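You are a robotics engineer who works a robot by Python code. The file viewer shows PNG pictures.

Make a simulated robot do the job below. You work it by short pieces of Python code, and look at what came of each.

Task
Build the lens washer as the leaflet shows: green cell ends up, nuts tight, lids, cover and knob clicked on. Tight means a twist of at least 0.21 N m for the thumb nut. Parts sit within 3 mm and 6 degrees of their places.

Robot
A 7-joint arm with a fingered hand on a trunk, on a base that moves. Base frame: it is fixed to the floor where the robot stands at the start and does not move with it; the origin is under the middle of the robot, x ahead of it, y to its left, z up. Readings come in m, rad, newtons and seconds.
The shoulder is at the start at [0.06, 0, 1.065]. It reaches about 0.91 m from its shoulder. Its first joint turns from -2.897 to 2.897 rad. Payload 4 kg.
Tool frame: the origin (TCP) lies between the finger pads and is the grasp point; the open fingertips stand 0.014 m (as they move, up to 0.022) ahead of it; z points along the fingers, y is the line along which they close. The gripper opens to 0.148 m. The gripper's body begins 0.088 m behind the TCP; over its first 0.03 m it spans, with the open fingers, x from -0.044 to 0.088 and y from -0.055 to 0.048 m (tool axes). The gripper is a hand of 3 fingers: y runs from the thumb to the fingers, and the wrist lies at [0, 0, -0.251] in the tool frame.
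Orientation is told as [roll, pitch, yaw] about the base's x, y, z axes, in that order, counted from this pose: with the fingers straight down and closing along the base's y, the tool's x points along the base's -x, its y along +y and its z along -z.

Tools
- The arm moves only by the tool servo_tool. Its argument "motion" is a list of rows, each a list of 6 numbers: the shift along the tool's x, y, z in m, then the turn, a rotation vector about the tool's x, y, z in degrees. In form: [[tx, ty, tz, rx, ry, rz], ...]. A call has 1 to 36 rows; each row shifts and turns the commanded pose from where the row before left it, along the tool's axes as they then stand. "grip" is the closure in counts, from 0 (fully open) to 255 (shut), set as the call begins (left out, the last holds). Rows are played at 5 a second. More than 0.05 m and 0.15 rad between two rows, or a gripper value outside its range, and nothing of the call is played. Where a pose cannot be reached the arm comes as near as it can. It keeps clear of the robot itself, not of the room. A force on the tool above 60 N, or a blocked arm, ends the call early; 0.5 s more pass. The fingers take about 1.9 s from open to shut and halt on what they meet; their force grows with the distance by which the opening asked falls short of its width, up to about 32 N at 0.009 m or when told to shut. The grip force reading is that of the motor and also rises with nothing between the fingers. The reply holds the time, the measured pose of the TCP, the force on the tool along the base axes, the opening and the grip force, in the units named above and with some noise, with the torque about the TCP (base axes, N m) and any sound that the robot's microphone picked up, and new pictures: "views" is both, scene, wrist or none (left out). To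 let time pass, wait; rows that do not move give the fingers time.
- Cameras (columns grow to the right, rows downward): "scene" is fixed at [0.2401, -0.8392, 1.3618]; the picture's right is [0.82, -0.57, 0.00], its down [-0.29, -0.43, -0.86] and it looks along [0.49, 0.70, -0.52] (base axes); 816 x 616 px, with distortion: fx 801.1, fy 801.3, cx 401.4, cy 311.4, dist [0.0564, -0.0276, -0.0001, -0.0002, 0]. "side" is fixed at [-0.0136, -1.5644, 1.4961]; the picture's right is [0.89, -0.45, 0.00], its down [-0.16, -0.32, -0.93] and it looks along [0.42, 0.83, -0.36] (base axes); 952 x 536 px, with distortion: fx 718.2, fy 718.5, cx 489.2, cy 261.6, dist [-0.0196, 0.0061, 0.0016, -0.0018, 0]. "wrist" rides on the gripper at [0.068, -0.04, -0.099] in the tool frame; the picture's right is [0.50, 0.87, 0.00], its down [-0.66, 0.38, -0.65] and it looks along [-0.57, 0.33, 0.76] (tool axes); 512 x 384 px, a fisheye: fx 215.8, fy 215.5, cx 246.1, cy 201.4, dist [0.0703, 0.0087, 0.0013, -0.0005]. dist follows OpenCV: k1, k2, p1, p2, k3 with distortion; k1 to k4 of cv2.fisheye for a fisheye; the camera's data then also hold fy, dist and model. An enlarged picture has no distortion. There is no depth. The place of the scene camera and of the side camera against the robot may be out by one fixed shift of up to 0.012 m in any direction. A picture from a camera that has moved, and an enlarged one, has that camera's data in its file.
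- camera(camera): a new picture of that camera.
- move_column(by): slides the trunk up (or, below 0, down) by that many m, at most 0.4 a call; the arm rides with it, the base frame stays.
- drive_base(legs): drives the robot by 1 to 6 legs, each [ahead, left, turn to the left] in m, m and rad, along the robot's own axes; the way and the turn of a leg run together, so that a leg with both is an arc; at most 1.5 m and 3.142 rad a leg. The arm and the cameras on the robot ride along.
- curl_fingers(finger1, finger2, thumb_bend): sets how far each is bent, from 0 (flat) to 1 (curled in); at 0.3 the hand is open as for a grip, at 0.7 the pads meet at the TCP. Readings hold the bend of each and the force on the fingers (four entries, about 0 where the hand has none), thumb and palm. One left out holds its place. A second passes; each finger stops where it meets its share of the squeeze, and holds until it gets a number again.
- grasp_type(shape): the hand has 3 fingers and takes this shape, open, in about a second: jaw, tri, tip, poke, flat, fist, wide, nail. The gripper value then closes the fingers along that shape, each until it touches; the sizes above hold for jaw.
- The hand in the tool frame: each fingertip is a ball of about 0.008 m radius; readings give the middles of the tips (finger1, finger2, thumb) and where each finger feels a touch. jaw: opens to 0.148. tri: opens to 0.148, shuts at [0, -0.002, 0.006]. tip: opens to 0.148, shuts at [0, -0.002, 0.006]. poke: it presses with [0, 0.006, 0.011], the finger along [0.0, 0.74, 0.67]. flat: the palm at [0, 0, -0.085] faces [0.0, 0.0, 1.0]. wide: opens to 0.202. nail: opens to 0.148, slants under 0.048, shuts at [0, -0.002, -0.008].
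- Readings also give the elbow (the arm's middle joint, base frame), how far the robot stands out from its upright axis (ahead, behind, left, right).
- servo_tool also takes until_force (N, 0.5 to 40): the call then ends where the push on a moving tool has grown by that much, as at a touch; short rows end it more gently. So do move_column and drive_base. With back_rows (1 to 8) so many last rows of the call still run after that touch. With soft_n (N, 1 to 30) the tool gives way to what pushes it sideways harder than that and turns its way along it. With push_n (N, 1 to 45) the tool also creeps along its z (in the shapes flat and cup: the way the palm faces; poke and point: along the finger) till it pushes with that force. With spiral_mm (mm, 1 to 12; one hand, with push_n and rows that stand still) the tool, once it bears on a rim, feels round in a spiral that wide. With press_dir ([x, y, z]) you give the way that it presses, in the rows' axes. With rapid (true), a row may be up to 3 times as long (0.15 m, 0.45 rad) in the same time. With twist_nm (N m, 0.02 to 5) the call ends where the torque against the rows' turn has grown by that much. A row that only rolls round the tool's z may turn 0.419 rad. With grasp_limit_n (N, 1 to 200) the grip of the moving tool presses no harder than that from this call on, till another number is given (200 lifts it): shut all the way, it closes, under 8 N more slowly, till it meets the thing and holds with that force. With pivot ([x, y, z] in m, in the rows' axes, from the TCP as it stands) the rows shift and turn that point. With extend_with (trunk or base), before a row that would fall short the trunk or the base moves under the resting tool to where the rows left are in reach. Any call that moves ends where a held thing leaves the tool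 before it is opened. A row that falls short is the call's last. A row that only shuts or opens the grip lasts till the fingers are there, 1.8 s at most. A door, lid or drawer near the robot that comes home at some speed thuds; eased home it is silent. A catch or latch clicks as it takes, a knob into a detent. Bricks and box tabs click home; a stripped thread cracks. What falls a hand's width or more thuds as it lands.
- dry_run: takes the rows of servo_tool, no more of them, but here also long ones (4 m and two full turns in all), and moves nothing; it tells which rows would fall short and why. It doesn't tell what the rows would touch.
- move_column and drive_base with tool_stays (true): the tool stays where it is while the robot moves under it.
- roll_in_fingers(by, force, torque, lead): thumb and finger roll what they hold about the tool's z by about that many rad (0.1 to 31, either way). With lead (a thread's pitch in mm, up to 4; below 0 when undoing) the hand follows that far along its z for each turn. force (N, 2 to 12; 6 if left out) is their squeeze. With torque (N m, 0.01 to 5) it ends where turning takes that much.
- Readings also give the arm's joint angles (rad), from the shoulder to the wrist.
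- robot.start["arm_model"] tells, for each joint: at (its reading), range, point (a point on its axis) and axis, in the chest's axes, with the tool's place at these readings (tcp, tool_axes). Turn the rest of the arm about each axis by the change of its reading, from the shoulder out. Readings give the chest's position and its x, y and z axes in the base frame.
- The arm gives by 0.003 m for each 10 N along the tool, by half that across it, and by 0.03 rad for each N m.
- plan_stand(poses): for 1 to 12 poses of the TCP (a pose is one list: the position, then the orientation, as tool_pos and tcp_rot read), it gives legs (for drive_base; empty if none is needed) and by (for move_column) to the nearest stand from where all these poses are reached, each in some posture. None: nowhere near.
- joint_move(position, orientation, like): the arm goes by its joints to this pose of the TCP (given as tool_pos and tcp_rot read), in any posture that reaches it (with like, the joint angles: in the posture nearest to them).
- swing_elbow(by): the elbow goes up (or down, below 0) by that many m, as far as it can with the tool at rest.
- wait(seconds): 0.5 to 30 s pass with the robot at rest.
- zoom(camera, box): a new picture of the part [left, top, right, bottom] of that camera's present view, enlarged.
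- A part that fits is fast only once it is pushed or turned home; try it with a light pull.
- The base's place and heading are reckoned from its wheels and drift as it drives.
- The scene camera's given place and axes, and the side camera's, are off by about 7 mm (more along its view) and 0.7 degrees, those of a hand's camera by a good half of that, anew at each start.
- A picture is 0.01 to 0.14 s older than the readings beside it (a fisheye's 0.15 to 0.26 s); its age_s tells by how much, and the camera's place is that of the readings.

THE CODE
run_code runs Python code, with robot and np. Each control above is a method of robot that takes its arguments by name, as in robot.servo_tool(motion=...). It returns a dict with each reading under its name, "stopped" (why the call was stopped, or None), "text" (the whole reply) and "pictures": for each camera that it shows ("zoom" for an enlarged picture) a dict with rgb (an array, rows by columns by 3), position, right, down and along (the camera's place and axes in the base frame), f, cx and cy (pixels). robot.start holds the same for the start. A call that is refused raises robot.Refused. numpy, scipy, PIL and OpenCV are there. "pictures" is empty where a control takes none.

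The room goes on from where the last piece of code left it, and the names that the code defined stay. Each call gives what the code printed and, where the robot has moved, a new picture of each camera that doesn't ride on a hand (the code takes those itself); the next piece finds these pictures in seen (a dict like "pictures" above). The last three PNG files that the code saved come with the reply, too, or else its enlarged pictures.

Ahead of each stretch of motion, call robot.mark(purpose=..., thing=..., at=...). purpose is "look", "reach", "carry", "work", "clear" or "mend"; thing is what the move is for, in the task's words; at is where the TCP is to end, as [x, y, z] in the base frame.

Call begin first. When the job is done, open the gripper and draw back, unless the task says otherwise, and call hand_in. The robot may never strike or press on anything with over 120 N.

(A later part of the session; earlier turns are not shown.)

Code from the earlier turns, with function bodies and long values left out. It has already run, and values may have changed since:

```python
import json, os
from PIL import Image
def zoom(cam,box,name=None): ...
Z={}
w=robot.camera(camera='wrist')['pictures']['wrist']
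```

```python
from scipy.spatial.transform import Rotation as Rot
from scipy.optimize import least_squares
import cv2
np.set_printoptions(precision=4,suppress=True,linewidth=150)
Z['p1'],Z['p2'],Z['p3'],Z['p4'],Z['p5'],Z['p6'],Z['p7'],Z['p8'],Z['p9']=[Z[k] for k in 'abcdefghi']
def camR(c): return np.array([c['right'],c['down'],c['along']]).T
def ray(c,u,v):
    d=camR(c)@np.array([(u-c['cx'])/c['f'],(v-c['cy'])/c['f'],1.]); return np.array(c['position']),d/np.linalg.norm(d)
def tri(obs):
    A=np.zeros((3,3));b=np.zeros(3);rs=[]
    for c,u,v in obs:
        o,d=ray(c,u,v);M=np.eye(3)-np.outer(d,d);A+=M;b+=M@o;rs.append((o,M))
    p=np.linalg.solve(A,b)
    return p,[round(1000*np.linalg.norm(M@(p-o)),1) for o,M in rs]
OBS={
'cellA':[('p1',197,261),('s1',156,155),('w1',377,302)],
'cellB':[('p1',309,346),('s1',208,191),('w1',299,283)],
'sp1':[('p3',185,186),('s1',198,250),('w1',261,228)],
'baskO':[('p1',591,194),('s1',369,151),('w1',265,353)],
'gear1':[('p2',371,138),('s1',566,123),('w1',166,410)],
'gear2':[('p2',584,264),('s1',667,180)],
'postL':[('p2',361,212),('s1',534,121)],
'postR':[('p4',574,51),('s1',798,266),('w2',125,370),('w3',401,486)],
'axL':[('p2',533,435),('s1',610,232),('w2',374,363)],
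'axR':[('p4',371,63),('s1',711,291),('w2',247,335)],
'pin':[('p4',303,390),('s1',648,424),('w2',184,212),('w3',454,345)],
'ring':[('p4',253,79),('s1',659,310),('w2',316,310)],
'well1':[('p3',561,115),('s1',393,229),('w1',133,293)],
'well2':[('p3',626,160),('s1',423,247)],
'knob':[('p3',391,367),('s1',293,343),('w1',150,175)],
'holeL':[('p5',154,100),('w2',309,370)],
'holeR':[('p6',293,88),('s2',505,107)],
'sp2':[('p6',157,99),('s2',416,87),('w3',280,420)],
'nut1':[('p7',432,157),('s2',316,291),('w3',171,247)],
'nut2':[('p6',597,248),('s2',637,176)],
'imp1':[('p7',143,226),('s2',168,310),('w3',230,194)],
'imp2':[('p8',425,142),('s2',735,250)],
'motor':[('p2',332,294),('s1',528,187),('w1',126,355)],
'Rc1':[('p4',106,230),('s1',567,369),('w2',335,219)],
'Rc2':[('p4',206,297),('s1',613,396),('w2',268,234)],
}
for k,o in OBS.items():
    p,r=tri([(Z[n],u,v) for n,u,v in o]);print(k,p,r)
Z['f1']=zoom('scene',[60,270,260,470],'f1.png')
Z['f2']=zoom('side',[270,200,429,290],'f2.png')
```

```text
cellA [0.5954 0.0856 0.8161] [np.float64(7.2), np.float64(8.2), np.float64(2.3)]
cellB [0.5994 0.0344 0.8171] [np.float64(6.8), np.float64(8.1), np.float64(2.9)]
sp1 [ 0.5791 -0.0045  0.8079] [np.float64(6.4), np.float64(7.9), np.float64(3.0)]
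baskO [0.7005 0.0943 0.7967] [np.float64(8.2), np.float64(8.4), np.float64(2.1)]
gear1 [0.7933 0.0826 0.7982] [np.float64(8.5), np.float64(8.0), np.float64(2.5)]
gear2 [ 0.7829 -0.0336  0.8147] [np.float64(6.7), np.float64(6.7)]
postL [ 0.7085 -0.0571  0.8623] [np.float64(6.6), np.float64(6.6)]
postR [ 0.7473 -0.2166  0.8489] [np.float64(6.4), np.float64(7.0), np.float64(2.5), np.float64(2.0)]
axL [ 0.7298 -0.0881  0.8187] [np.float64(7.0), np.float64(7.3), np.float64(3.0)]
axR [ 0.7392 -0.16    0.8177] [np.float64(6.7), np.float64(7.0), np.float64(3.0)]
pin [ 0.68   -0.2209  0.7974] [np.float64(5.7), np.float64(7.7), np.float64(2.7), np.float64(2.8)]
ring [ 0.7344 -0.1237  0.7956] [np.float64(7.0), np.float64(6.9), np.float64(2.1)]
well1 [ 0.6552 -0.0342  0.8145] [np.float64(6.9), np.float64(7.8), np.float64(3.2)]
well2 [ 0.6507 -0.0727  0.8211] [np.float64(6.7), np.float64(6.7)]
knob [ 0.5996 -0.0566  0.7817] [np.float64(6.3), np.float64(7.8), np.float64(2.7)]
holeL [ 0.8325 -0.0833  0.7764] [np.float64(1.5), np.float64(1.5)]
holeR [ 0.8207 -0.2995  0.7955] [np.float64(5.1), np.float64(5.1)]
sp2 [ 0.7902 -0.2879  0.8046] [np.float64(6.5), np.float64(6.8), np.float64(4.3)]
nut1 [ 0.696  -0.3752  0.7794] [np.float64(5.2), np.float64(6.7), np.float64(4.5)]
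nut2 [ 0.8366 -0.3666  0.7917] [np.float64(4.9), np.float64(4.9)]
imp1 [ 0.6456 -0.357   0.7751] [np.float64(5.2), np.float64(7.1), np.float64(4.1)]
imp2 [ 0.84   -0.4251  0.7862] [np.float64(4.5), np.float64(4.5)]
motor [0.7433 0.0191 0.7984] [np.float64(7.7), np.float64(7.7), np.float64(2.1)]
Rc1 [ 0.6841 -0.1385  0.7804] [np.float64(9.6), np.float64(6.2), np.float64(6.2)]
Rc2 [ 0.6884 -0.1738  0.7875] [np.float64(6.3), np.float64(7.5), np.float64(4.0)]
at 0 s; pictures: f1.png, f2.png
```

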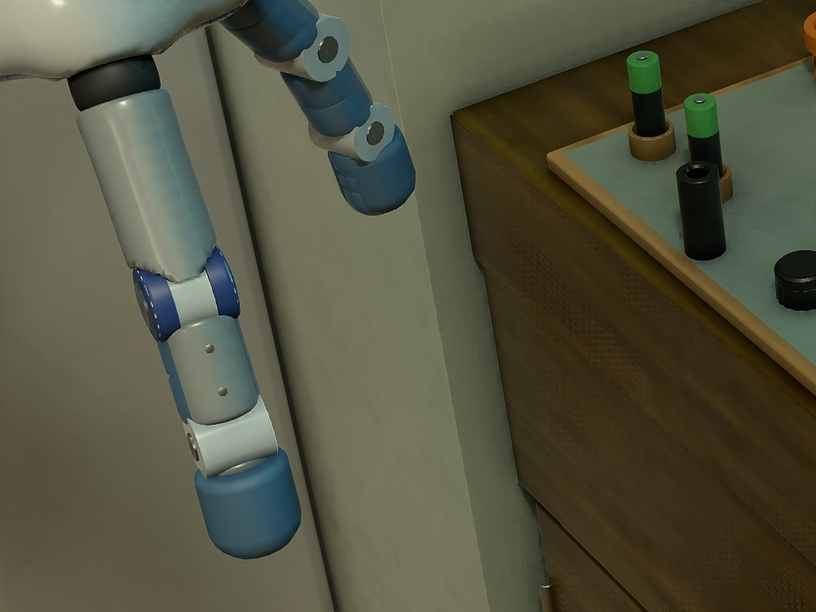

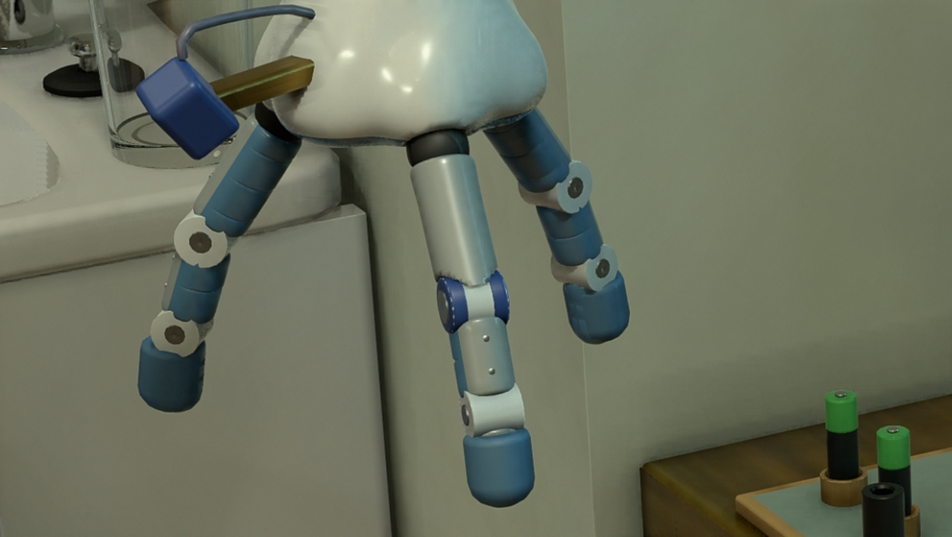

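```python
def toolR(rpy):
    return Rot.from_euler('xyz',rpy).as_matrix()@np.diag([-1.,1,-1])
S0=robot.start
R0=toolR(S0['tcp_rot']);P0=np.array(S0['tool_pos'])
print(R0)
wc=Z['w1']
print('cam in tool',R0.T@(wc['position']-P0), R0.T@camR(wc))
def kind(c):
    p=np.array(c['position'])
    if np.linalg.norm(p-[0.2401,-0.8392,1.3618])<1e-3: return 'scene'
    if np.linalg.norm(p-[-0.0136,-1.5644,1.4961])<1e-3: return 'side'
    return 'wrist'
CAL={'scene':np.zeros(6),'side':np.zeros(6),'wrist':np.zeros(6)}
def corr(c,cal=None):
    cal=cal or CAL
    x=cal[kind(c)];R=camR(c)
    U,_,Vt=np.linalg.svd(R);R=U@Vt
    return np.array(c['position'])+R@x[:3], R@Rot.from_rotvec(x[3:]).as_matrix()
def proj(c,P,cal=None):
    o,R=corr(c,cal);q=(np.atleast_2d(P)-o)@R
    uv=np.c_[c['cx']+c['f']*q[:,0]/q[:,2],c['cy']+c['f']*q[:,1]/q[:,2]]
    return uv[0] if np.ndim(P)==1 else uv
def ray(c,u,v):
    o,R=corr(c);d=R@np.array([(u-c['cx'])/c['f'],(v-c['cy'])/c['f'],1.]);return o,d/np.linalg.norm(d)
def onz(c,u,v,z):
    o,d=ray(c,u,v);return o+d*(z-o[2])/d[2]
tips=[P0+R0@np.array(t) for t in S0['fingertips']]
for n in ['f1','f2']:
    print(n,[proj(Z[n],t) for t in tips])
OBS['Rc1']=[('p4',106,230),('s1',567,369),('w2',336,218)]
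OBS['Rc2']=[('p4',206,297),('s1',613,396),('w2',281,207)]
for k in ['Rc1','Rc2']: OBS.pop(k)
OBS['Rfr']=[('p4',109,346),('s1',560,410),('w2',281,207)]
OBS['Rfl']=[('p4',10,277),('s1',516,383),('w2',337,220)]
OBS['Rbl']=[('p4',106,230),('s1',567,369),('w2',325,247)]
OBS['Rbr']=[('p4',206,297),('s1',613,396),('w2',268,234)]
OBS['postRb']=[('p4',564,309),('s1',795,408),('w2',150,266),('w3',423,394)]
OBS['postLb']=[('p2',367,448),('s1',534,253)]
OBS['axRb']=[('p4',368,186),('s1',710,358),('w2',254,289)]
OBS['axLb']=[('p2',533,553),('s1',609,298)]
def BA(OBS,Zs,fixed={},samez=[],vert=[],verbose=True):
    names=list(OBS);init=[]
    for k in names:
        init.append(tri([(Zs[n],u,v) for n,u,v in OBS[k]])[0] if len(OBS[k])>1 else fixed[k][0])
    x0=np.r_[CAL['scene'],CAL['side'],CAL['wrist'],np.ravel(init)]
    def f(x,rep=False):
        cal={'scene':x[:6],'side':x[6:12],'wrist':x[12:18]}
        P=dict(zip(names,x[18:].reshape(-1,3)));r=[]
        cs={}
        for k in names:
            for n,u,v in OBS[k]:
                c=Zs[n]
                if n not in cs: cs[n]=corr(c,cal)
                o,R=cs[n];q=(P[k]-o)@R
                e=np.array([c['cx']+c['f']*q[0]/q[2]-u,c['cy']+c['f']*q[1]/q[2]-v])/1.2
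                if rep and np.abs(e).max()>2: print('  res',k,n,e*1.2)
                r+=list(e)
        for k,(p,s) in fixed.items(): r+=list((P[k]-p)/s)
        for g in samez:
            for a in g[1:]: r.append((P[a][2]-P[g[0]][2])/0.0002)
        for a,b in vert: r+=list((P[a][:2]-P[b][:2])/0.0002)
        r+=list(x[:3]/0.009)+list(x[3:6]/0.009)+list(x[6:9]/0.009)+list(x[9:12]/0.009)+list(x[12:15]/0.003)+list(x[15:18]/0.005)
        return np.array(r)
    s=least_squares(f,x0,loss='soft_l1',f_scale=2,x_scale=1e-3)
    x=s.x;f(x,True)
    cov=np.linalg.inv(s.jac.T@s.jac);sd=np.sqrt(np.diag(cov))
    cal={'scene':x[:6],'side':x[6:12],'wrist':x[12:18]}
    P=dict(zip(names,x[18:].reshape(-1,3)))
    if verbose:
        print(cal,sd[:18])
        for i,k in enumerate(names): print(k,P[k],sd[18+3*i:21+3*i])
    return cal,P
samez=[['cellA','cellB'],['gear1','gear2'],['postL','postR'],['axL','axR'],['sp1','sp2'],['nut1','nut2'],['imp1','imp2'],['holeL','holeR'],['well1','well2'],['Rfr','Rfl','Rbl','Rbr','postRb','postLb','axRb','axLb']]
vert=[('postR','postRb'),('postL','postLb'),('axR','axRb'),('axL','axLb')]
cal,PT=BA(OBS,Z,samez=samez,vert=vert)
```

```text
[[-1.     0.    -0.002]
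 [ 0.     1.     0.002]
 [ 0.002  0.002 -1.   ]]
cam in tool [ 0.0682 -0.0386 -0.0995] [[ 0.5009 -0.6539 -0.567 ]
 [ 0.8655  0.3803  0.326 ]
 [ 0.0025 -0.654   0.7565]]
f1 [array([-191.3297,  339.0619]), array([364.9662, 172.0307]), array([250.2615, 500.1812])]
f2 [array([201.5561, 361.7454]), array([620.8922, 298.3085]), array([527.6611, 455.1197])]
  res ring w2 [0.1975 3.39  ]
{'scene': array([ 0.0036, -0.0005,  0.0037,  0.0034, -0.0051, -0.0047]), 'side': array([ 0.0008, -0.0017, -0.0005,  0.0018,  0.0071, -0.0015]), 'wrist': array([ 0.0003, -0.0005, -0.0003, -0.0028,  0.0011,  0.0029])} [0.0039 0.0036 0.0038 0.0034 0.0036 0.0029 0.006  0.0049 0.0082 0.0029 0.0038 0.0025 0.0029 0.0028 0.0029 0.0034 0.004  0.0032]
cellA [0.6063 0.0971 0.8123] [0.0049 0.0066 0.0044]
cellB [0.6109 0.0465 0.8123] [0.0048 0.0061 0.0044]
sp1 [0.5895 0.0055 0.8037] [0.0045 0.0055 0.0042]
baskO [0.7142 0.1081 0.7919] [0.0056 0.0069 0.0047]
gear1 [0.8077 0.0952 0.7943] [0.0061 0.0068 0.0046]
gear2 [0.8158 0.0101 0.7943] [0.0059 0.0061 0.0046]
postL [ 0.7338 -0.0222  0.8478] [0.0052 0.0053 0.004 ]
postR [ 0.7563 -0.2136  0.8478] [0.0049 0.0042 0.004 ]
axL [ 0.7407 -0.0812  0.8165] [0.0051 0.0049 0.0042]
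axR [ 0.7493 -0.155   0.8165] [0.005  0.0045 0.0042]
pin [ 0.6883 -0.2176  0.7954] [0.0046 0.0041 0.0042]
ring [ 0.7455 -0.1171  0.7936] [0.0051 0.0048 0.0043]
well1 [ 0.6662 -0.0254  0.8112] [0.0049 0.0053 0.0043]
well2 [ 0.6687 -0.0499  0.8112] [0.0048 0.0052 0.0043]
knob [ 0.6096 -0.0488  0.7786] [0.0045 0.0052 0.0044]
holeL [ 0.829  -0.0841  0.7816] [0.0057 0.0052 0.0044]
holeR [ 0.8471 -0.2761  0.7816] [0.0055 0.0043 0.0044]
sp2 [ 0.7995 -0.2852  0.8037] [0.0051 0.0041 0.0042]
nut1 [ 0.7039 -0.3732  0.7787] [0.0045 0.0037 0.0042]
nut2 [ 0.8623 -0.3463  0.7787] [0.0055 0.0041 0.0042]
imp1 [ 0.6537 -0.3549  0.7743] [0.0042 0.0036 0.0042]
imp2 [ 0.8643 -0.4078  0.7743] [0.0054 0.004  0.0042]
motor [0.7566 0.0302 0.7948] [0.0056 0.0061 0.0046]
Rfr [ 0.6719 -0.1728  0.786 ] [0.0045 0.0043 0.0043]
Rfl [ 0.668  -0.1415  0.7861] [0.0046 0.0045 0.0043]
Rbl [ 0.6936 -0.1378  0.786 ] [0.0047 0.0045 0.0043]
Rbr [ 0.6977 -0.1696  0.786 ] [0.0047 0.0044 0.0043]
postRb [ 0.7563 -0.2137  0.786 ] [0.0049 0.0042 0.0043]
postLb [ 0.7338 -0.0222  0.786 ] [0.0052 0.0053 0.0043]
axRb [ 0.7493 -0.1551  0.786 ] [0.005  0.0045 0.0043]
axLb [ 0.7407 -0.0812  0.786 ] [0.0051 0.0049 0.0043]
at 0 s; pictures: none, as the robot has not moved
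```

```python
CAL.update(cal)
Z['all']=zoom('scene',[160,60,816,616],'all.png')
Z['wb']=zoom('wrist',[255,0,425,150],'wb.png')
Z['sb']=zoom('side',[0,230,544,536],'sb.png')
poses=[[0.86,-0.48,0.79,0,0,0],[0.864,-0.408,0.78,0,0,0],[0.808,0.095,0.80,0,0,0],[0.606,0.097,0.81,0,0,0],[0.67,-0.48,0.79,0,0,0],[0.86,-0.48,0.92,0,0,0],[0.808,0.095,0.92,0,0,0]]
r=robot.plan_stand(poses=poses);print(r['text'])
for i in range(3):
    w=robot.camera(camera='wrist');print(w['text'][:200], w['pictures']['wrist']['position'])
```

```text
legs: [[0.3, -0.225, 0.0]]
by: 0.0
taken [ 0.2523 -0.3187  1.1026]
taken [ 0.2523 -0.3187  1.1026]
taken [ 0.2523 -0.3187  1.1026]
at 0 s; pictures: scene, side, all.png, wb.png, sb.png
```

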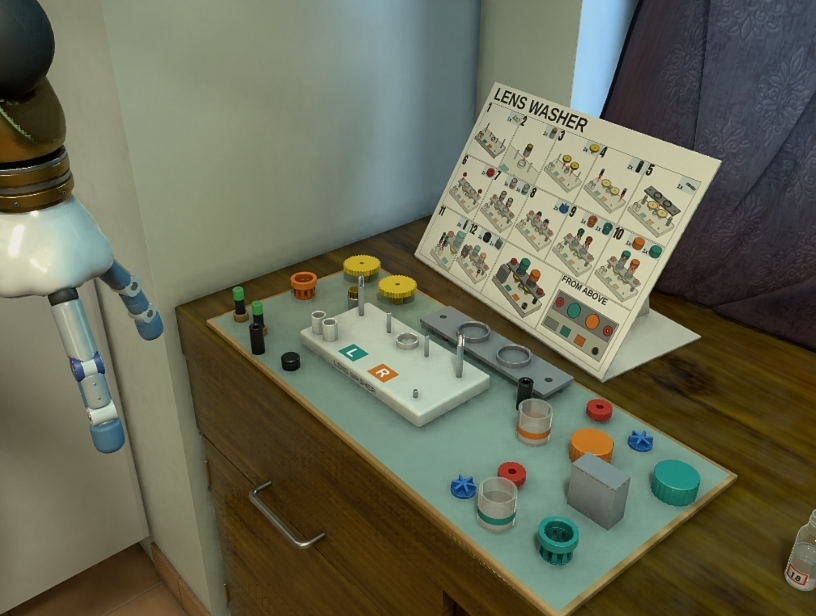

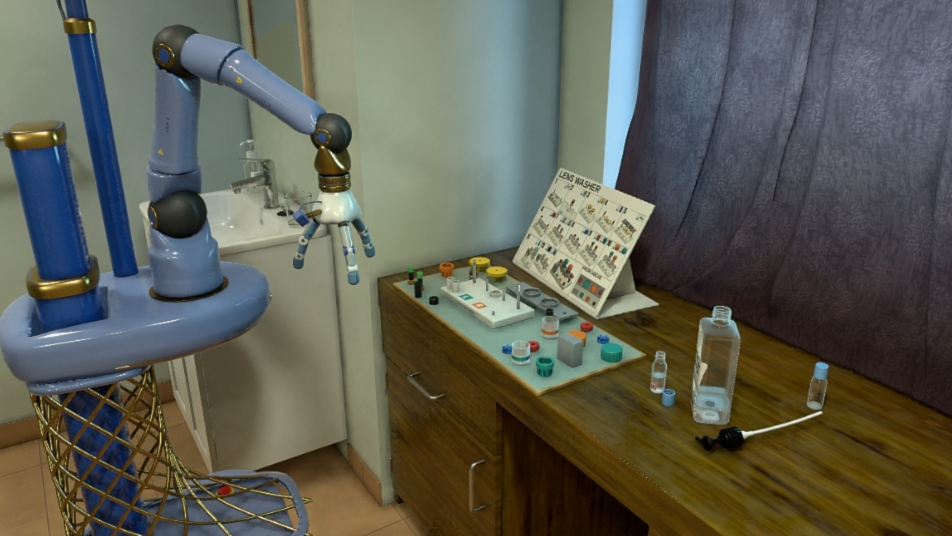

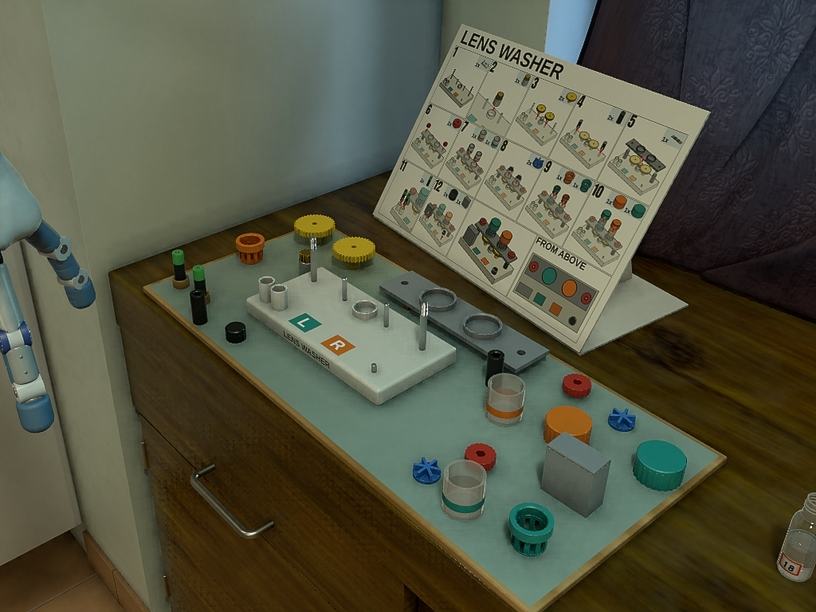

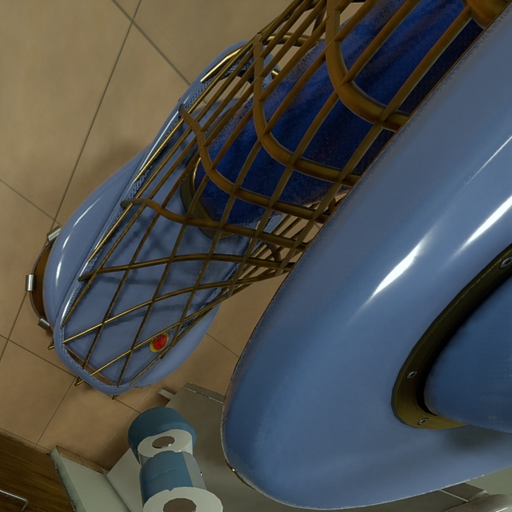

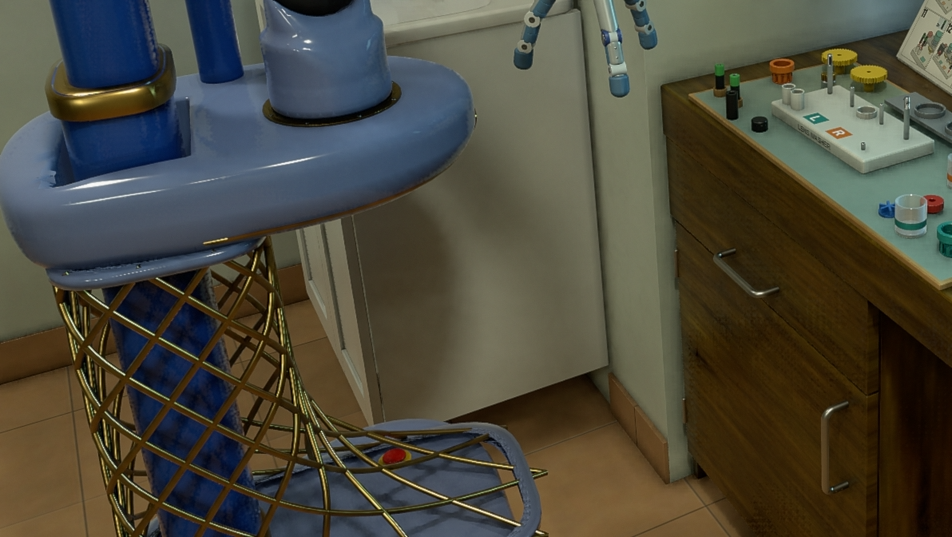

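```python
def T(*o):
    p,r=tri([(Z[n],u,v) for n,u,v in o]);return p,[float(x) for x in r]
print('mat FL',T(('p1',12,455),('s1',51,259),('w1',437,195)))
print('desk FL',onz(Z['f1'],452,114,0.760),onz(Z['f2'],640,465,0.760))
for uv in [(143,288),(727,457),(530,610),(392,170),(110,270),(373,215),(581,352),(688,304)]:
    print(uv,onz(Z['all'],*uv,0.762))
def undist(c,u,v):
    K=np.array([[c['f'],0,c['cx']],[0,c['fy'],c['cy']],[0,0,1]])
    if c['model']=='fisheye': q=cv2.fisheye.undistortPoints(np.array([[[u,v]]],float),K,np.array(c['dist'],float))
    else: q=cv2.undistortPoints(np.array([[[u,v]]],float),K,np.array(c['dist'],float))
    return c['cx']+c['f']*q[0,0,0],c['cy']+c['f']*q[0,0,1]
Z['S']=seen['side'];Z['C']=seen['scene'];Z['W']=robot.start['pictures']['wrist']
def U(n,u,v): return (n,)+undist(Z[n],u,v)
print('leaflet TL',T(U('C',495,82),U('S',560,168)))
print('leaflet TR',T(U('C',720,161),U('S',656,205)))
print('leaflet BL',T(U('C',414,255),U('S',512,263)))
print('leaflet BR',T(U('C',603,378),U('S',598,317)))
print('handle a',T(U('C',252,495),U('S',409,377),U('W',557/2,363/2)))
print('handle b',T(U('C',303,545),U('S',433,398),U('W',482/2,339/2)))
print('door handle',T(U('S',472,466),U('W',373/2,283/2)))
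print('base front', T(('wb',78,385),('sb',547,472)),T(('wb',160,343),('sb',395,455)))
print('saucer front', T(('wb',232,470),('sb',476,117)))
for uv in [(690,477),(668,482),(610,400),(755,536)]: print('floor',uv,onz(Z['sb'],*uv,0))
for uv in [(398,208),(598,277),(690,320)]: print('floorW',uv,onz(Z['W'],*undist(Z['W'],uv[0]/2,uv[1]/2),0))
for uv in [(26,283),(110,400),(47,325)]: print('baseW',uv,onz(Z['wb'],*uv,0.05),onz(Z['wb'],*uv,0.15),onz(Z['wb'],*uv,0.25))
```

```text
mat FL (array([0.5646, 0.1238, 0.7594]), [0.5, 1.0, 1.5])
desk FL [0.5418 0.185  0.76  ] [0.5389 0.1806 0.76  ]
(143, 288) [0.563  0.1192 0.762 ]
(727, 457) [ 0.9136 -0.4995  0.762 ]
(530, 610) [ 0.6281 -0.5228  0.762 ]
(392, 170) [1.0452 0.2386 0.762 ]
(110, 270) [0.5445 0.1867 0.762 ]
(373, 215) [0.926  0.1228 0.762 ]
(581, 352) [ 0.925  -0.2952  0.762 ]
(688, 304) [ 1.1114 -0.298   0.762 ]
leaflet TL (array([1.0769, 0.1242, 1.0207]), [0.6, 0.6])
leaflet TR (array([ 1.0863, -0.2859,  1.0166]), [1.5, 1.5])
leaflet BL (array([0.9383, 0.1442, 0.749 ]), [1.7, 1.7])
leaflet BR (array([ 0.9358, -0.2871,  0.7561]), [1.3, 1.3])
handle a (array([ 0.5388, -0.0372,  0.5652]), [1.7, 1.7, 3.3])
handle b (array([ 0.5546, -0.1595,  0.5674]), [0.9, 0.5, 1.0])
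door handle (array([ 0.5818, -0.3372,  0.4852]), [8.6, 8.6])
base front (array([0.2696, 0.0104, 0.2438]), [5.4, 5.4]) (array([0.0739, 0.1287, 0.262 ]), [2.4, 2.4])
saucer front (array([0.2312, 0.0201, 0.8295]), [1.4, 1.4])
floor (690, 477) [0.5549 0.1865 0.    ]
floor (668, 482) [0.5155 0.1915 0.    ]
floor (610, 400) [0.4927 0.4686 0.    ]
floor (755, 536) [ 0.6013 -0.0019  0.    ]
floorW (398, 208) [ 0.6283 -0.3751  0.    ]
floorW (598, 277) [0.53   0.1858 0.    ]
floorW (690, 320) [0.4842 0.5213 0.    ]
baseW (26, 283) [ 0.138  -0.2509  0.05  ] [ 0.1488 -0.2574  0.15  ] [ 0.1596 -0.2638  0.25  ]
baseW (110, 400) [0.2432 0.235  0.05  ] [0.244  0.1824 0.15  ] [0.2448 0.1298 0.25  ]
baseW (47, 325) [ 0.1852 -0.1307  0.05  ] [ 0.1915 -0.1486  0.15  ] [ 0.1978 -0.1664  0.25  ]
at 0 s; pictures: none, as the robot has not moved
```

```python
robot.mark(purpose='reach',thing='motor',at=[0.585,-0.495,1.003])
r=robot.drive_base(legs=[[0.262,-0.215,0.0]])
print(r['text'])
w=robot.camera(camera='wrist')['pictures']['wrist']
print({k:v for k,v in w.items() if k!='rgb'})
Image.fromarray(w['rgb']).resize((1024,768),Image.LANCZOS).save('w0.png')
```

```text
clock: 2.6
tool_pos: [0.5859, -0.4944, 1.0031]
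tcp_rot: [0.002, 0.002, 0.0]
force: [0.2, 0.1, 0.3]
torque: [0.01, 0.03, -0.02]
gripper_width: 0.1482
finger_force: 0.1
shape: jaw
bend: [0.3, 0.3, 0.3]
finger forces: [0.1, 0.0, 0.1, 0.1, 0.0, 0.0]
fingertips: [[0.0714, 0.0416, 0.0051], [-0.0707, 0.041, 0.0059], [-0.0003, -0.0823, 0.0056]]
joint angles: [1.257, 0.173, 0.483, 1.967, -0.094, 1.025, -2.3]
elbow: [0.3681, -0.292, 1.3878]
trunk travel left (down, up): [-0.5, 0.09]
robot x, y, heading: [0.2639, -0.2141, 0.003]
stands out: [0.404, 0.323, 0.31, 0.37]
chest position: [0.2632, -0.2139, 1.0643]
chest axes: [[1.0, -0.0003, -0.0001], [0.0003, 1.0, 0.0002], [0.0001, -0.0002, 1.0]]
{'position': array([ 0.5158, -0.5333,  1.1032]), 'right': array([-0.4999,  0.866 ,  0.0016]), 'down': array([0.6558, 0.3774, 0.6538]), 'along': array([ 0.5657,  0.3279, -0.7566]), 'f': 215.8, 'cx': 246.1, 'cy': 201.4, 'fy': 215.5, 'dist': array([ 0.0703,  0.0087,  0.0013, -0.0005]), 'model': 'fisheye', 'age_s': 0.227}
at 3 s; pictures: scene, side, w0.png
```

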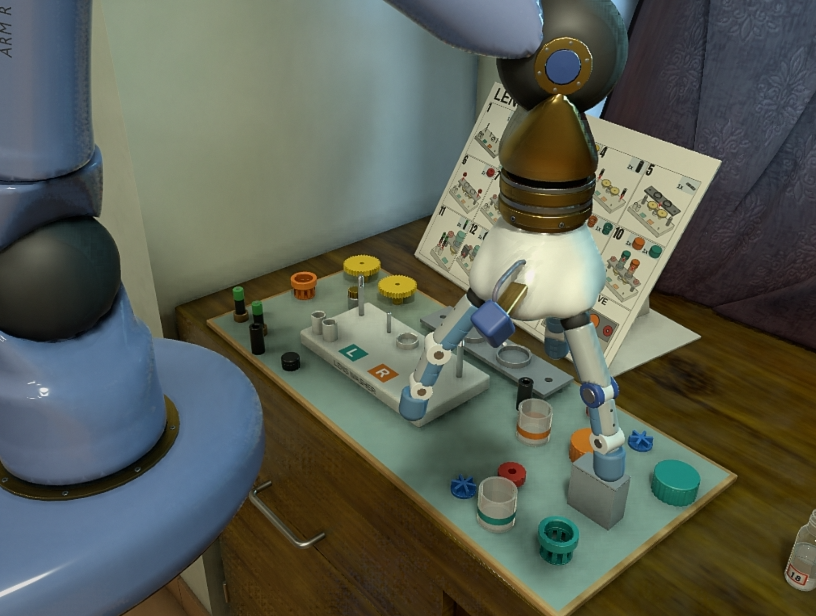

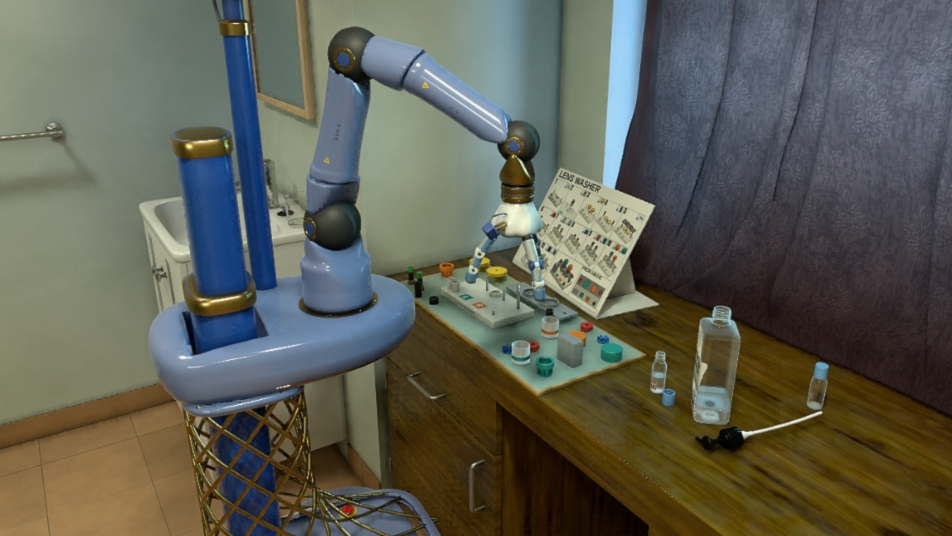

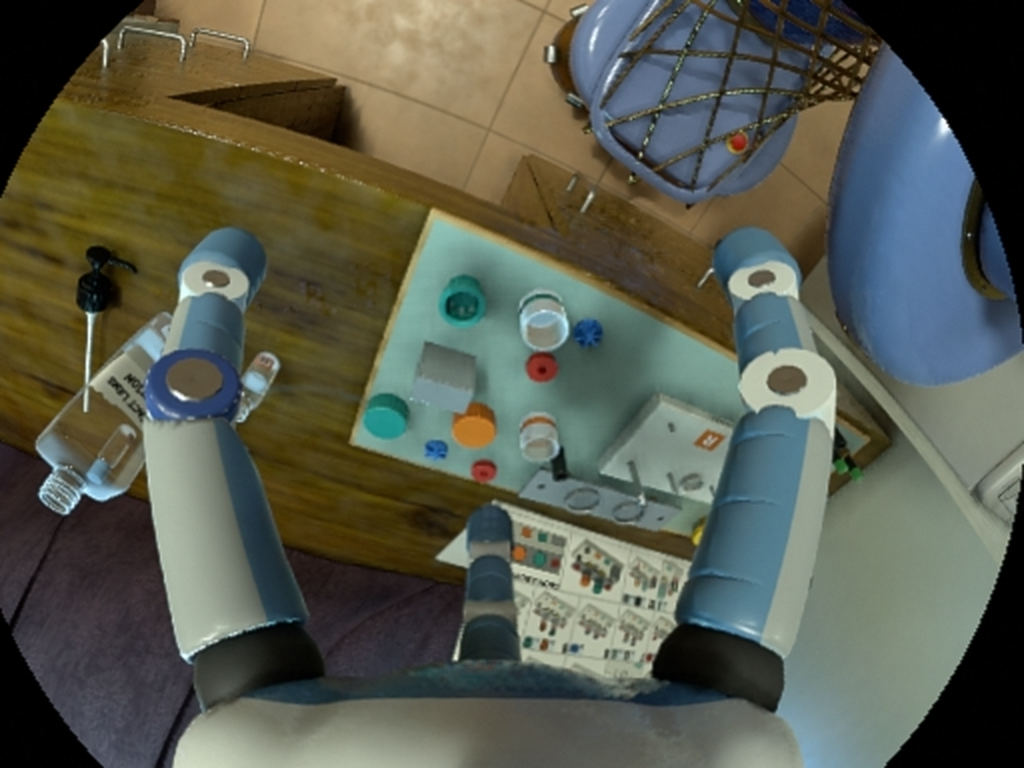

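```python
LOG=[]
def log(r):
    LOG.append({k:v for k,v in r.items() if k not in('pictures',)});return r
log(r)
def up(c,name,s=2):
    Image.fromarray(c['rgb']).resize((c['rgb'].shape[1]*s,c['rgb'].shape[0]*s),Image.BICUBIC).save(name)
Z['x1']=zoom('wrist',[215,125,305,215]);up(Z['x1'],'x1.png')
Z['x2']=zoom('wrist',[175,165,265,255]);up(Z['x2'],'x2.png')
Z['x3']=zoom('wrist',[255,185,365,285]);up(Z['x3'],'x3.png')
print(Z['x1']['position'],Z['x2']['position'],Z['x1']['f'])
print(open('now.json').read()[:1500])
```

```text
[ 0.5158 -0.5333  1.1032] [ 0.5158 -0.5333  1.1032] 1167.0
{"scene": "pics/039_scene", "side": "pics/039_side"}
at 3 s; pictures: x1.png, x2.png, x3.png
```

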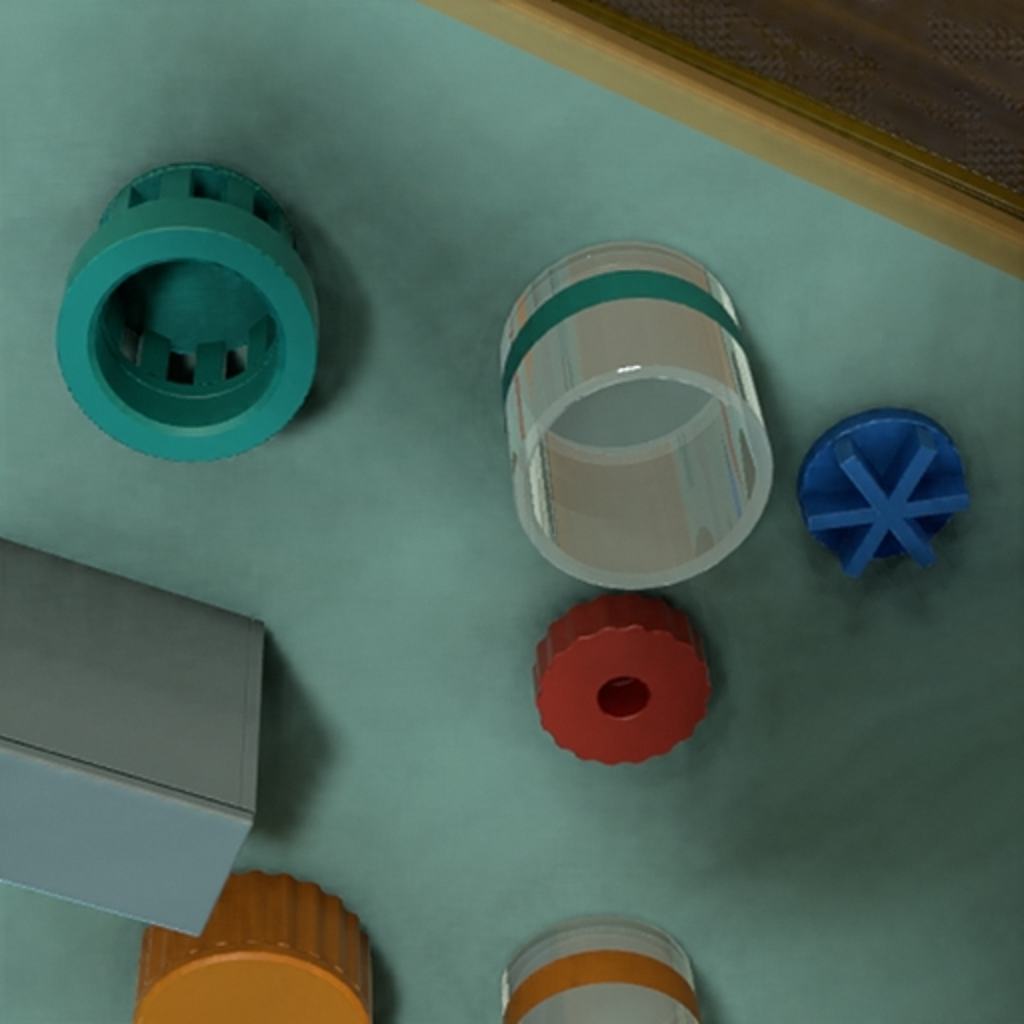

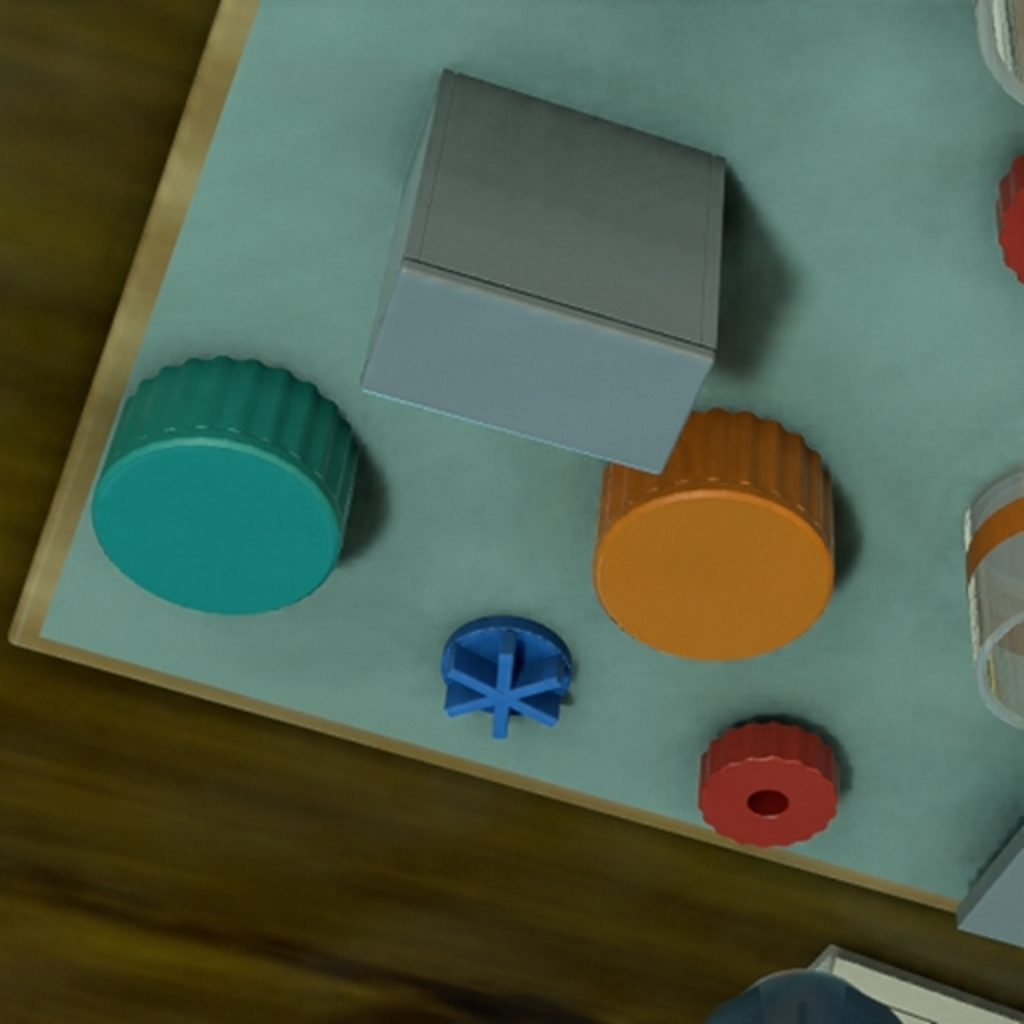

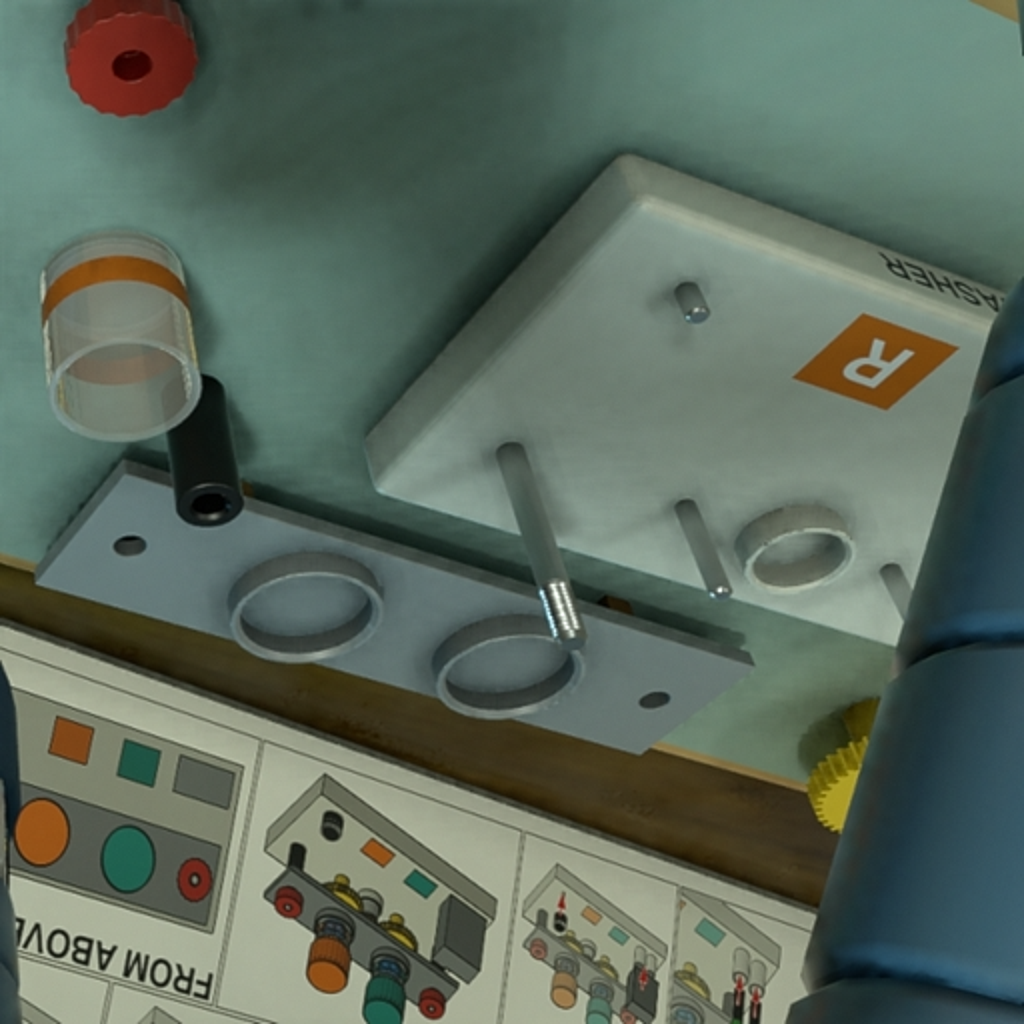

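```python
from scipy.interpolate import CubicSpline, PchipInterpolator
def Ryaw(deg,roll=0,pitch=0): return toolR(np.radians([roll,pitch,deg]))
CMD={'p':np.array([0.5848,-0.4936,1.0033]),'R':Ryaw(0),'yaw':0.0}
LAST={'r':r}
def rows_from(poses):
    p,R=CMD['p'],CMD['R'];rows=[]
    for q,Q in poses:
        rows.append([float(x) for x in np.r_[R.T@(q-p),np.degrees(Rot.from_matrix(R.T@Q).as_rotvec())]]);p,R=q,Q
    return rows
def chaikin(W,cut):
    # round the corners of a polyline (x,y,z,yaw) by quadratic blends
    out=[W[0]]
    for i in range(1,len(W)-1):
        a,b,c=W[i-1],W[i],W[i+1]
        la,lc=np.linalg.norm((a-b)[:3])+1e-9,np.linalg.norm((c-b)[:3])+1e-9
        s=b+(a-b)*min(0.5,cut/la);e=b+(c-b)*min(0.5,cut/lc)
        for t in np.linspace(0,1,12): out.append((1-t)**2*s+2*t*(1-t)*b+t*t*e)
    out.append(W[-1]);return np.array(out)
def plan(wps,step=0.042,cut=0.03,dyaw=7.5,end=0.25,start=0.3):
    W=[np.r_[CMD['p'],CMD['yaw']]]
    for w in wps: W.append(np.array(w if len(w)==4 else list(w)+[W[-1][3]],float))
    D=chaikin(np.array(W),cut)
    d=np.maximum(np.linalg.norm(np.diff(D[:,:3],axis=0),axis=1)/step,np.abs(np.diff(D[:,3]))/dyaw)+1e-9
    s=np.r_[0,np.cumsum(d)];L=s[-1]
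    n=1
    while True:
        i=np.arange(n);v=np.minimum(1,np.minimum(start+0.35*i,end+0.35*i[::-1]))
        if v.sum()>=L: break
        n+=1
    ss=np.cumsum(v)/v.sum()*L
    return np.array([np.interp(ss,s,D[:,k]) for k in range(4)]).T
def brief(r):
    print('t',r['clock'],'pos',r['tool_pos'],'err',np.round((np.array(r['tool_pos'])-CMD['p'])*1000,1),'rot',np.round(np.degrees(r['tcp_rot']),2),'F',r['force'],'T',r['torque'],'w',r['gripper_width'],'ff',r['finger_force'],r['finger forces'],'stop',r['stopped'])
    keys=('clock','tool_pos','tcp_rot','force','torque','gripper_width','finger_force','shape','bend','finger forces','fingertips','joint angles','elbow','trunk travel','robot x','stands out','chest')
    ex=[l for l in r['text'].split('\n') if not l.startswith(keys)]
    if ex: print('   ',ex)
TILT=[0.,0.]
def go(wps,step=0.042,cut=0.03,dyaw=7.5,end=0.25,start=0.3,hold=0,dry=False,**kw):
    Q=plan(wps,step,cut,dyaw,end,start)
    poses=[(q[:3],Ryaw(q[3],*TILT)) for q in Q]
    rows=rows_from(poses)+[[0.]*6]*hold
    if dry: print(len(rows),robot.dry_run(motion=rows)['text']);return
    r=robot.servo_tool(motion=rows,**kw)
    CMD.update(p=Q[-1][:3].copy(),R=poses[-1][1],yaw=float(Q[-1][3]))
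    r['cmd']=CMD['p'].copy();r['cmdyaw']=CMD['yaw'];log(r);LAST['r']=r;brief(r)
    return r
go([[0.69,-0.17,0.93,18],[0.7566,0.030,0.87,30]],dry=True)
robot.mark(purpose='reach',thing='motor',at=[0.7566,0.030,0.796])
r=go([[0.70,-0.15,0.92,20]],grip=185)
print(r['text'])
w=robot.camera(camera='wrist')['pictures']['wrist'];Z['W1']=w
print({k:v for k,v in w.items() if k!='rgb'});up(w,'w0.png')
```

```text
16 every row is in reach
fingertips at the last pose, as now bent (base frame): [[0.675, 0.031, 0.864], [0.798, 0.102, 0.864], [0.798, -0.04, 0.864]]
t 5.5 pos [0.6993, -0.1483, 0.9199] err [-0.7  1.7 -0.1] rot [ 0.06  0.   20.  ] F [0.0, -0.2, 0.1] T [0.0, -0.01, 0.0] w 0.0417 ff 0.0 [0.1, 0.1, 0.1, 0.0, 0.0, 0.1] stop None
    ["joints allow a turn about the tool's z of: [4.887, -2.269]"]
clock: 5.5
tool_pos: [0.6993, -0.1483, 0.9199]
tcp_rot: [0.001, 0.0, 0.349]
force: [0.0, -0.2, 0.1]
torque: [0.0, -0.01, 0.0]
gripper_width: 0.0417
finger_force: 0.0
shape: jaw
bend: [0.59, 0.59, 0.59]
finger forces: [0.1, 0.1, 0.1, 0.0, 0.0, 0.1]
fingertips: [[0.024, 0.014, 0.0061], [-0.0238, 0.0137, 0.0075], [-0.0006, -0.0279, 0.0059]]
joint angles: [0.487, 0.372, 0.764, 2.087, -0.351, 0.812, -1.431]
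elbow: [0.4648, -0.2614, 1.3702]
joints allow a turn about the tool's z of: [4.887, -2.269]
trunk travel left (down, up): [-0.5, 0.09]
robot x, y, heading: [0.2636, -0.2139, 0.003]
stands out: [0.492, 0.323, 0.31, 0.303]
chest position: [0.2628, -0.2135, 1.064]
chest axes: [[1.0, -0.0003, 0.0], [0.0003, 1.0, 0.0], [0.0, 0.0, 1.0]]
{'position': array([ 0.6478, -0.2094,  1.0201]), 'right': array([-0.7658,  0.6431, -0.0019]), 'down': array([0.4847, 0.5791, 0.6555]), 'along': array([ 0.4226,  0.501 , -0.7553]), 'f': 215.8, 'cx': 246.1, 'cy': 201.4, 'fy': 215.5, 'dist': array([ 0.0703,  0.0087,  0.0013, -0.0005]), 'model': 'fisheye', 'age_s': 0.226}
at 5 s; pictures: scene, side, w0.png
```

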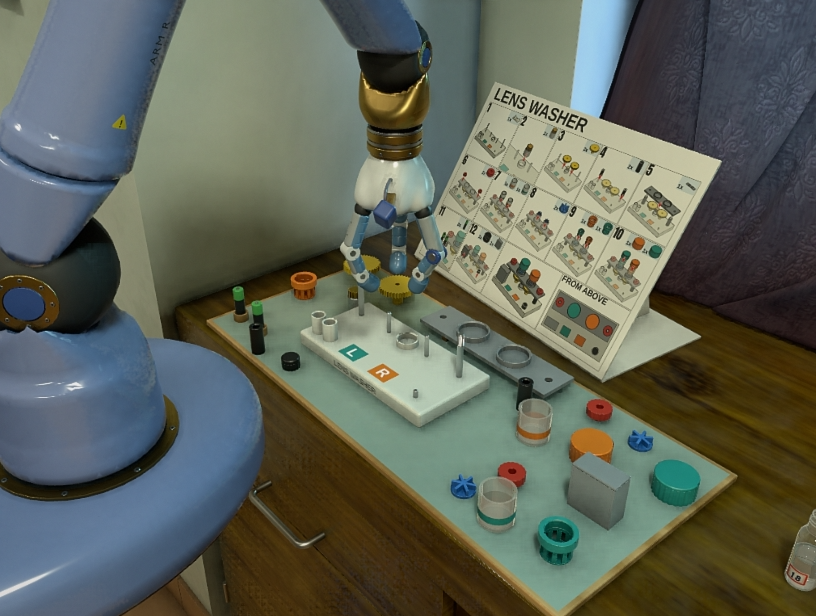

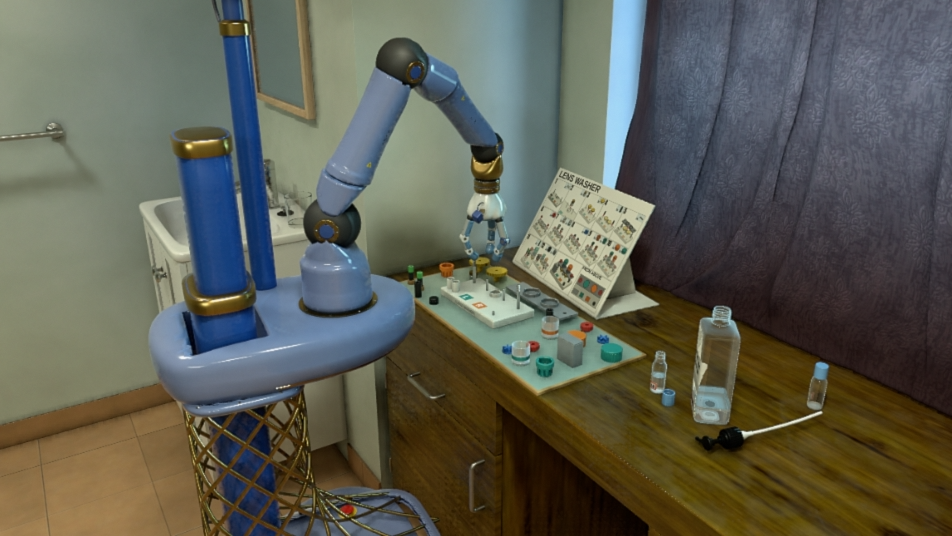

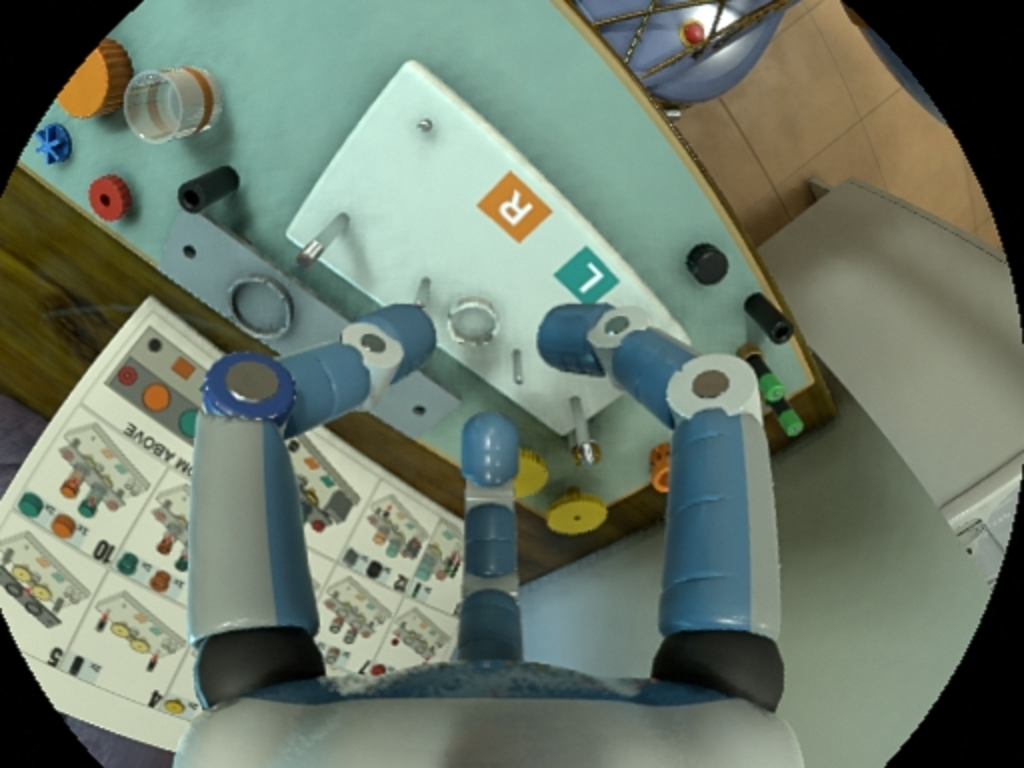

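```python
Z['h1']=zoom('scene',[310,180,480,308],'h1.png')
Z['h2']=zoom('side',[405,185,564,275],'h2.png')
Z['y1']=zoom('wrist',[140,20,300,180]);up(Z['y1'],'y1.png')
Z['y2']=zoom('wrist',[200,125,320,275])
Z['y3']=zoom('wrist',[320,110,430,230])
Z['y4']=zoom('wrist',[10,20,170,180])
Z['y5']=zoom('wrist',[200,70,320,190])
Pw=np.array(r['tool_pos']);Rw=toolR(r['tcp_rot'])
for n in ['h1','h2']: print(n,[proj(Z[n],Pw+Rw@np.array(t)) for t in r['fingertips']],Z[n]['f'])
```

```text
h1 [array([279.688 , 480.3735]), array([397.6985, 411.3879]), array([479.7963, 489.1141])] 3837.2
h2 [array([406.6123, 413.5239]), array([490.3351, 386.9808]), array([527.4354, 422.9864])] 4279.5
at 5 s; pictures: h1.png, h2.png, y1.png
```

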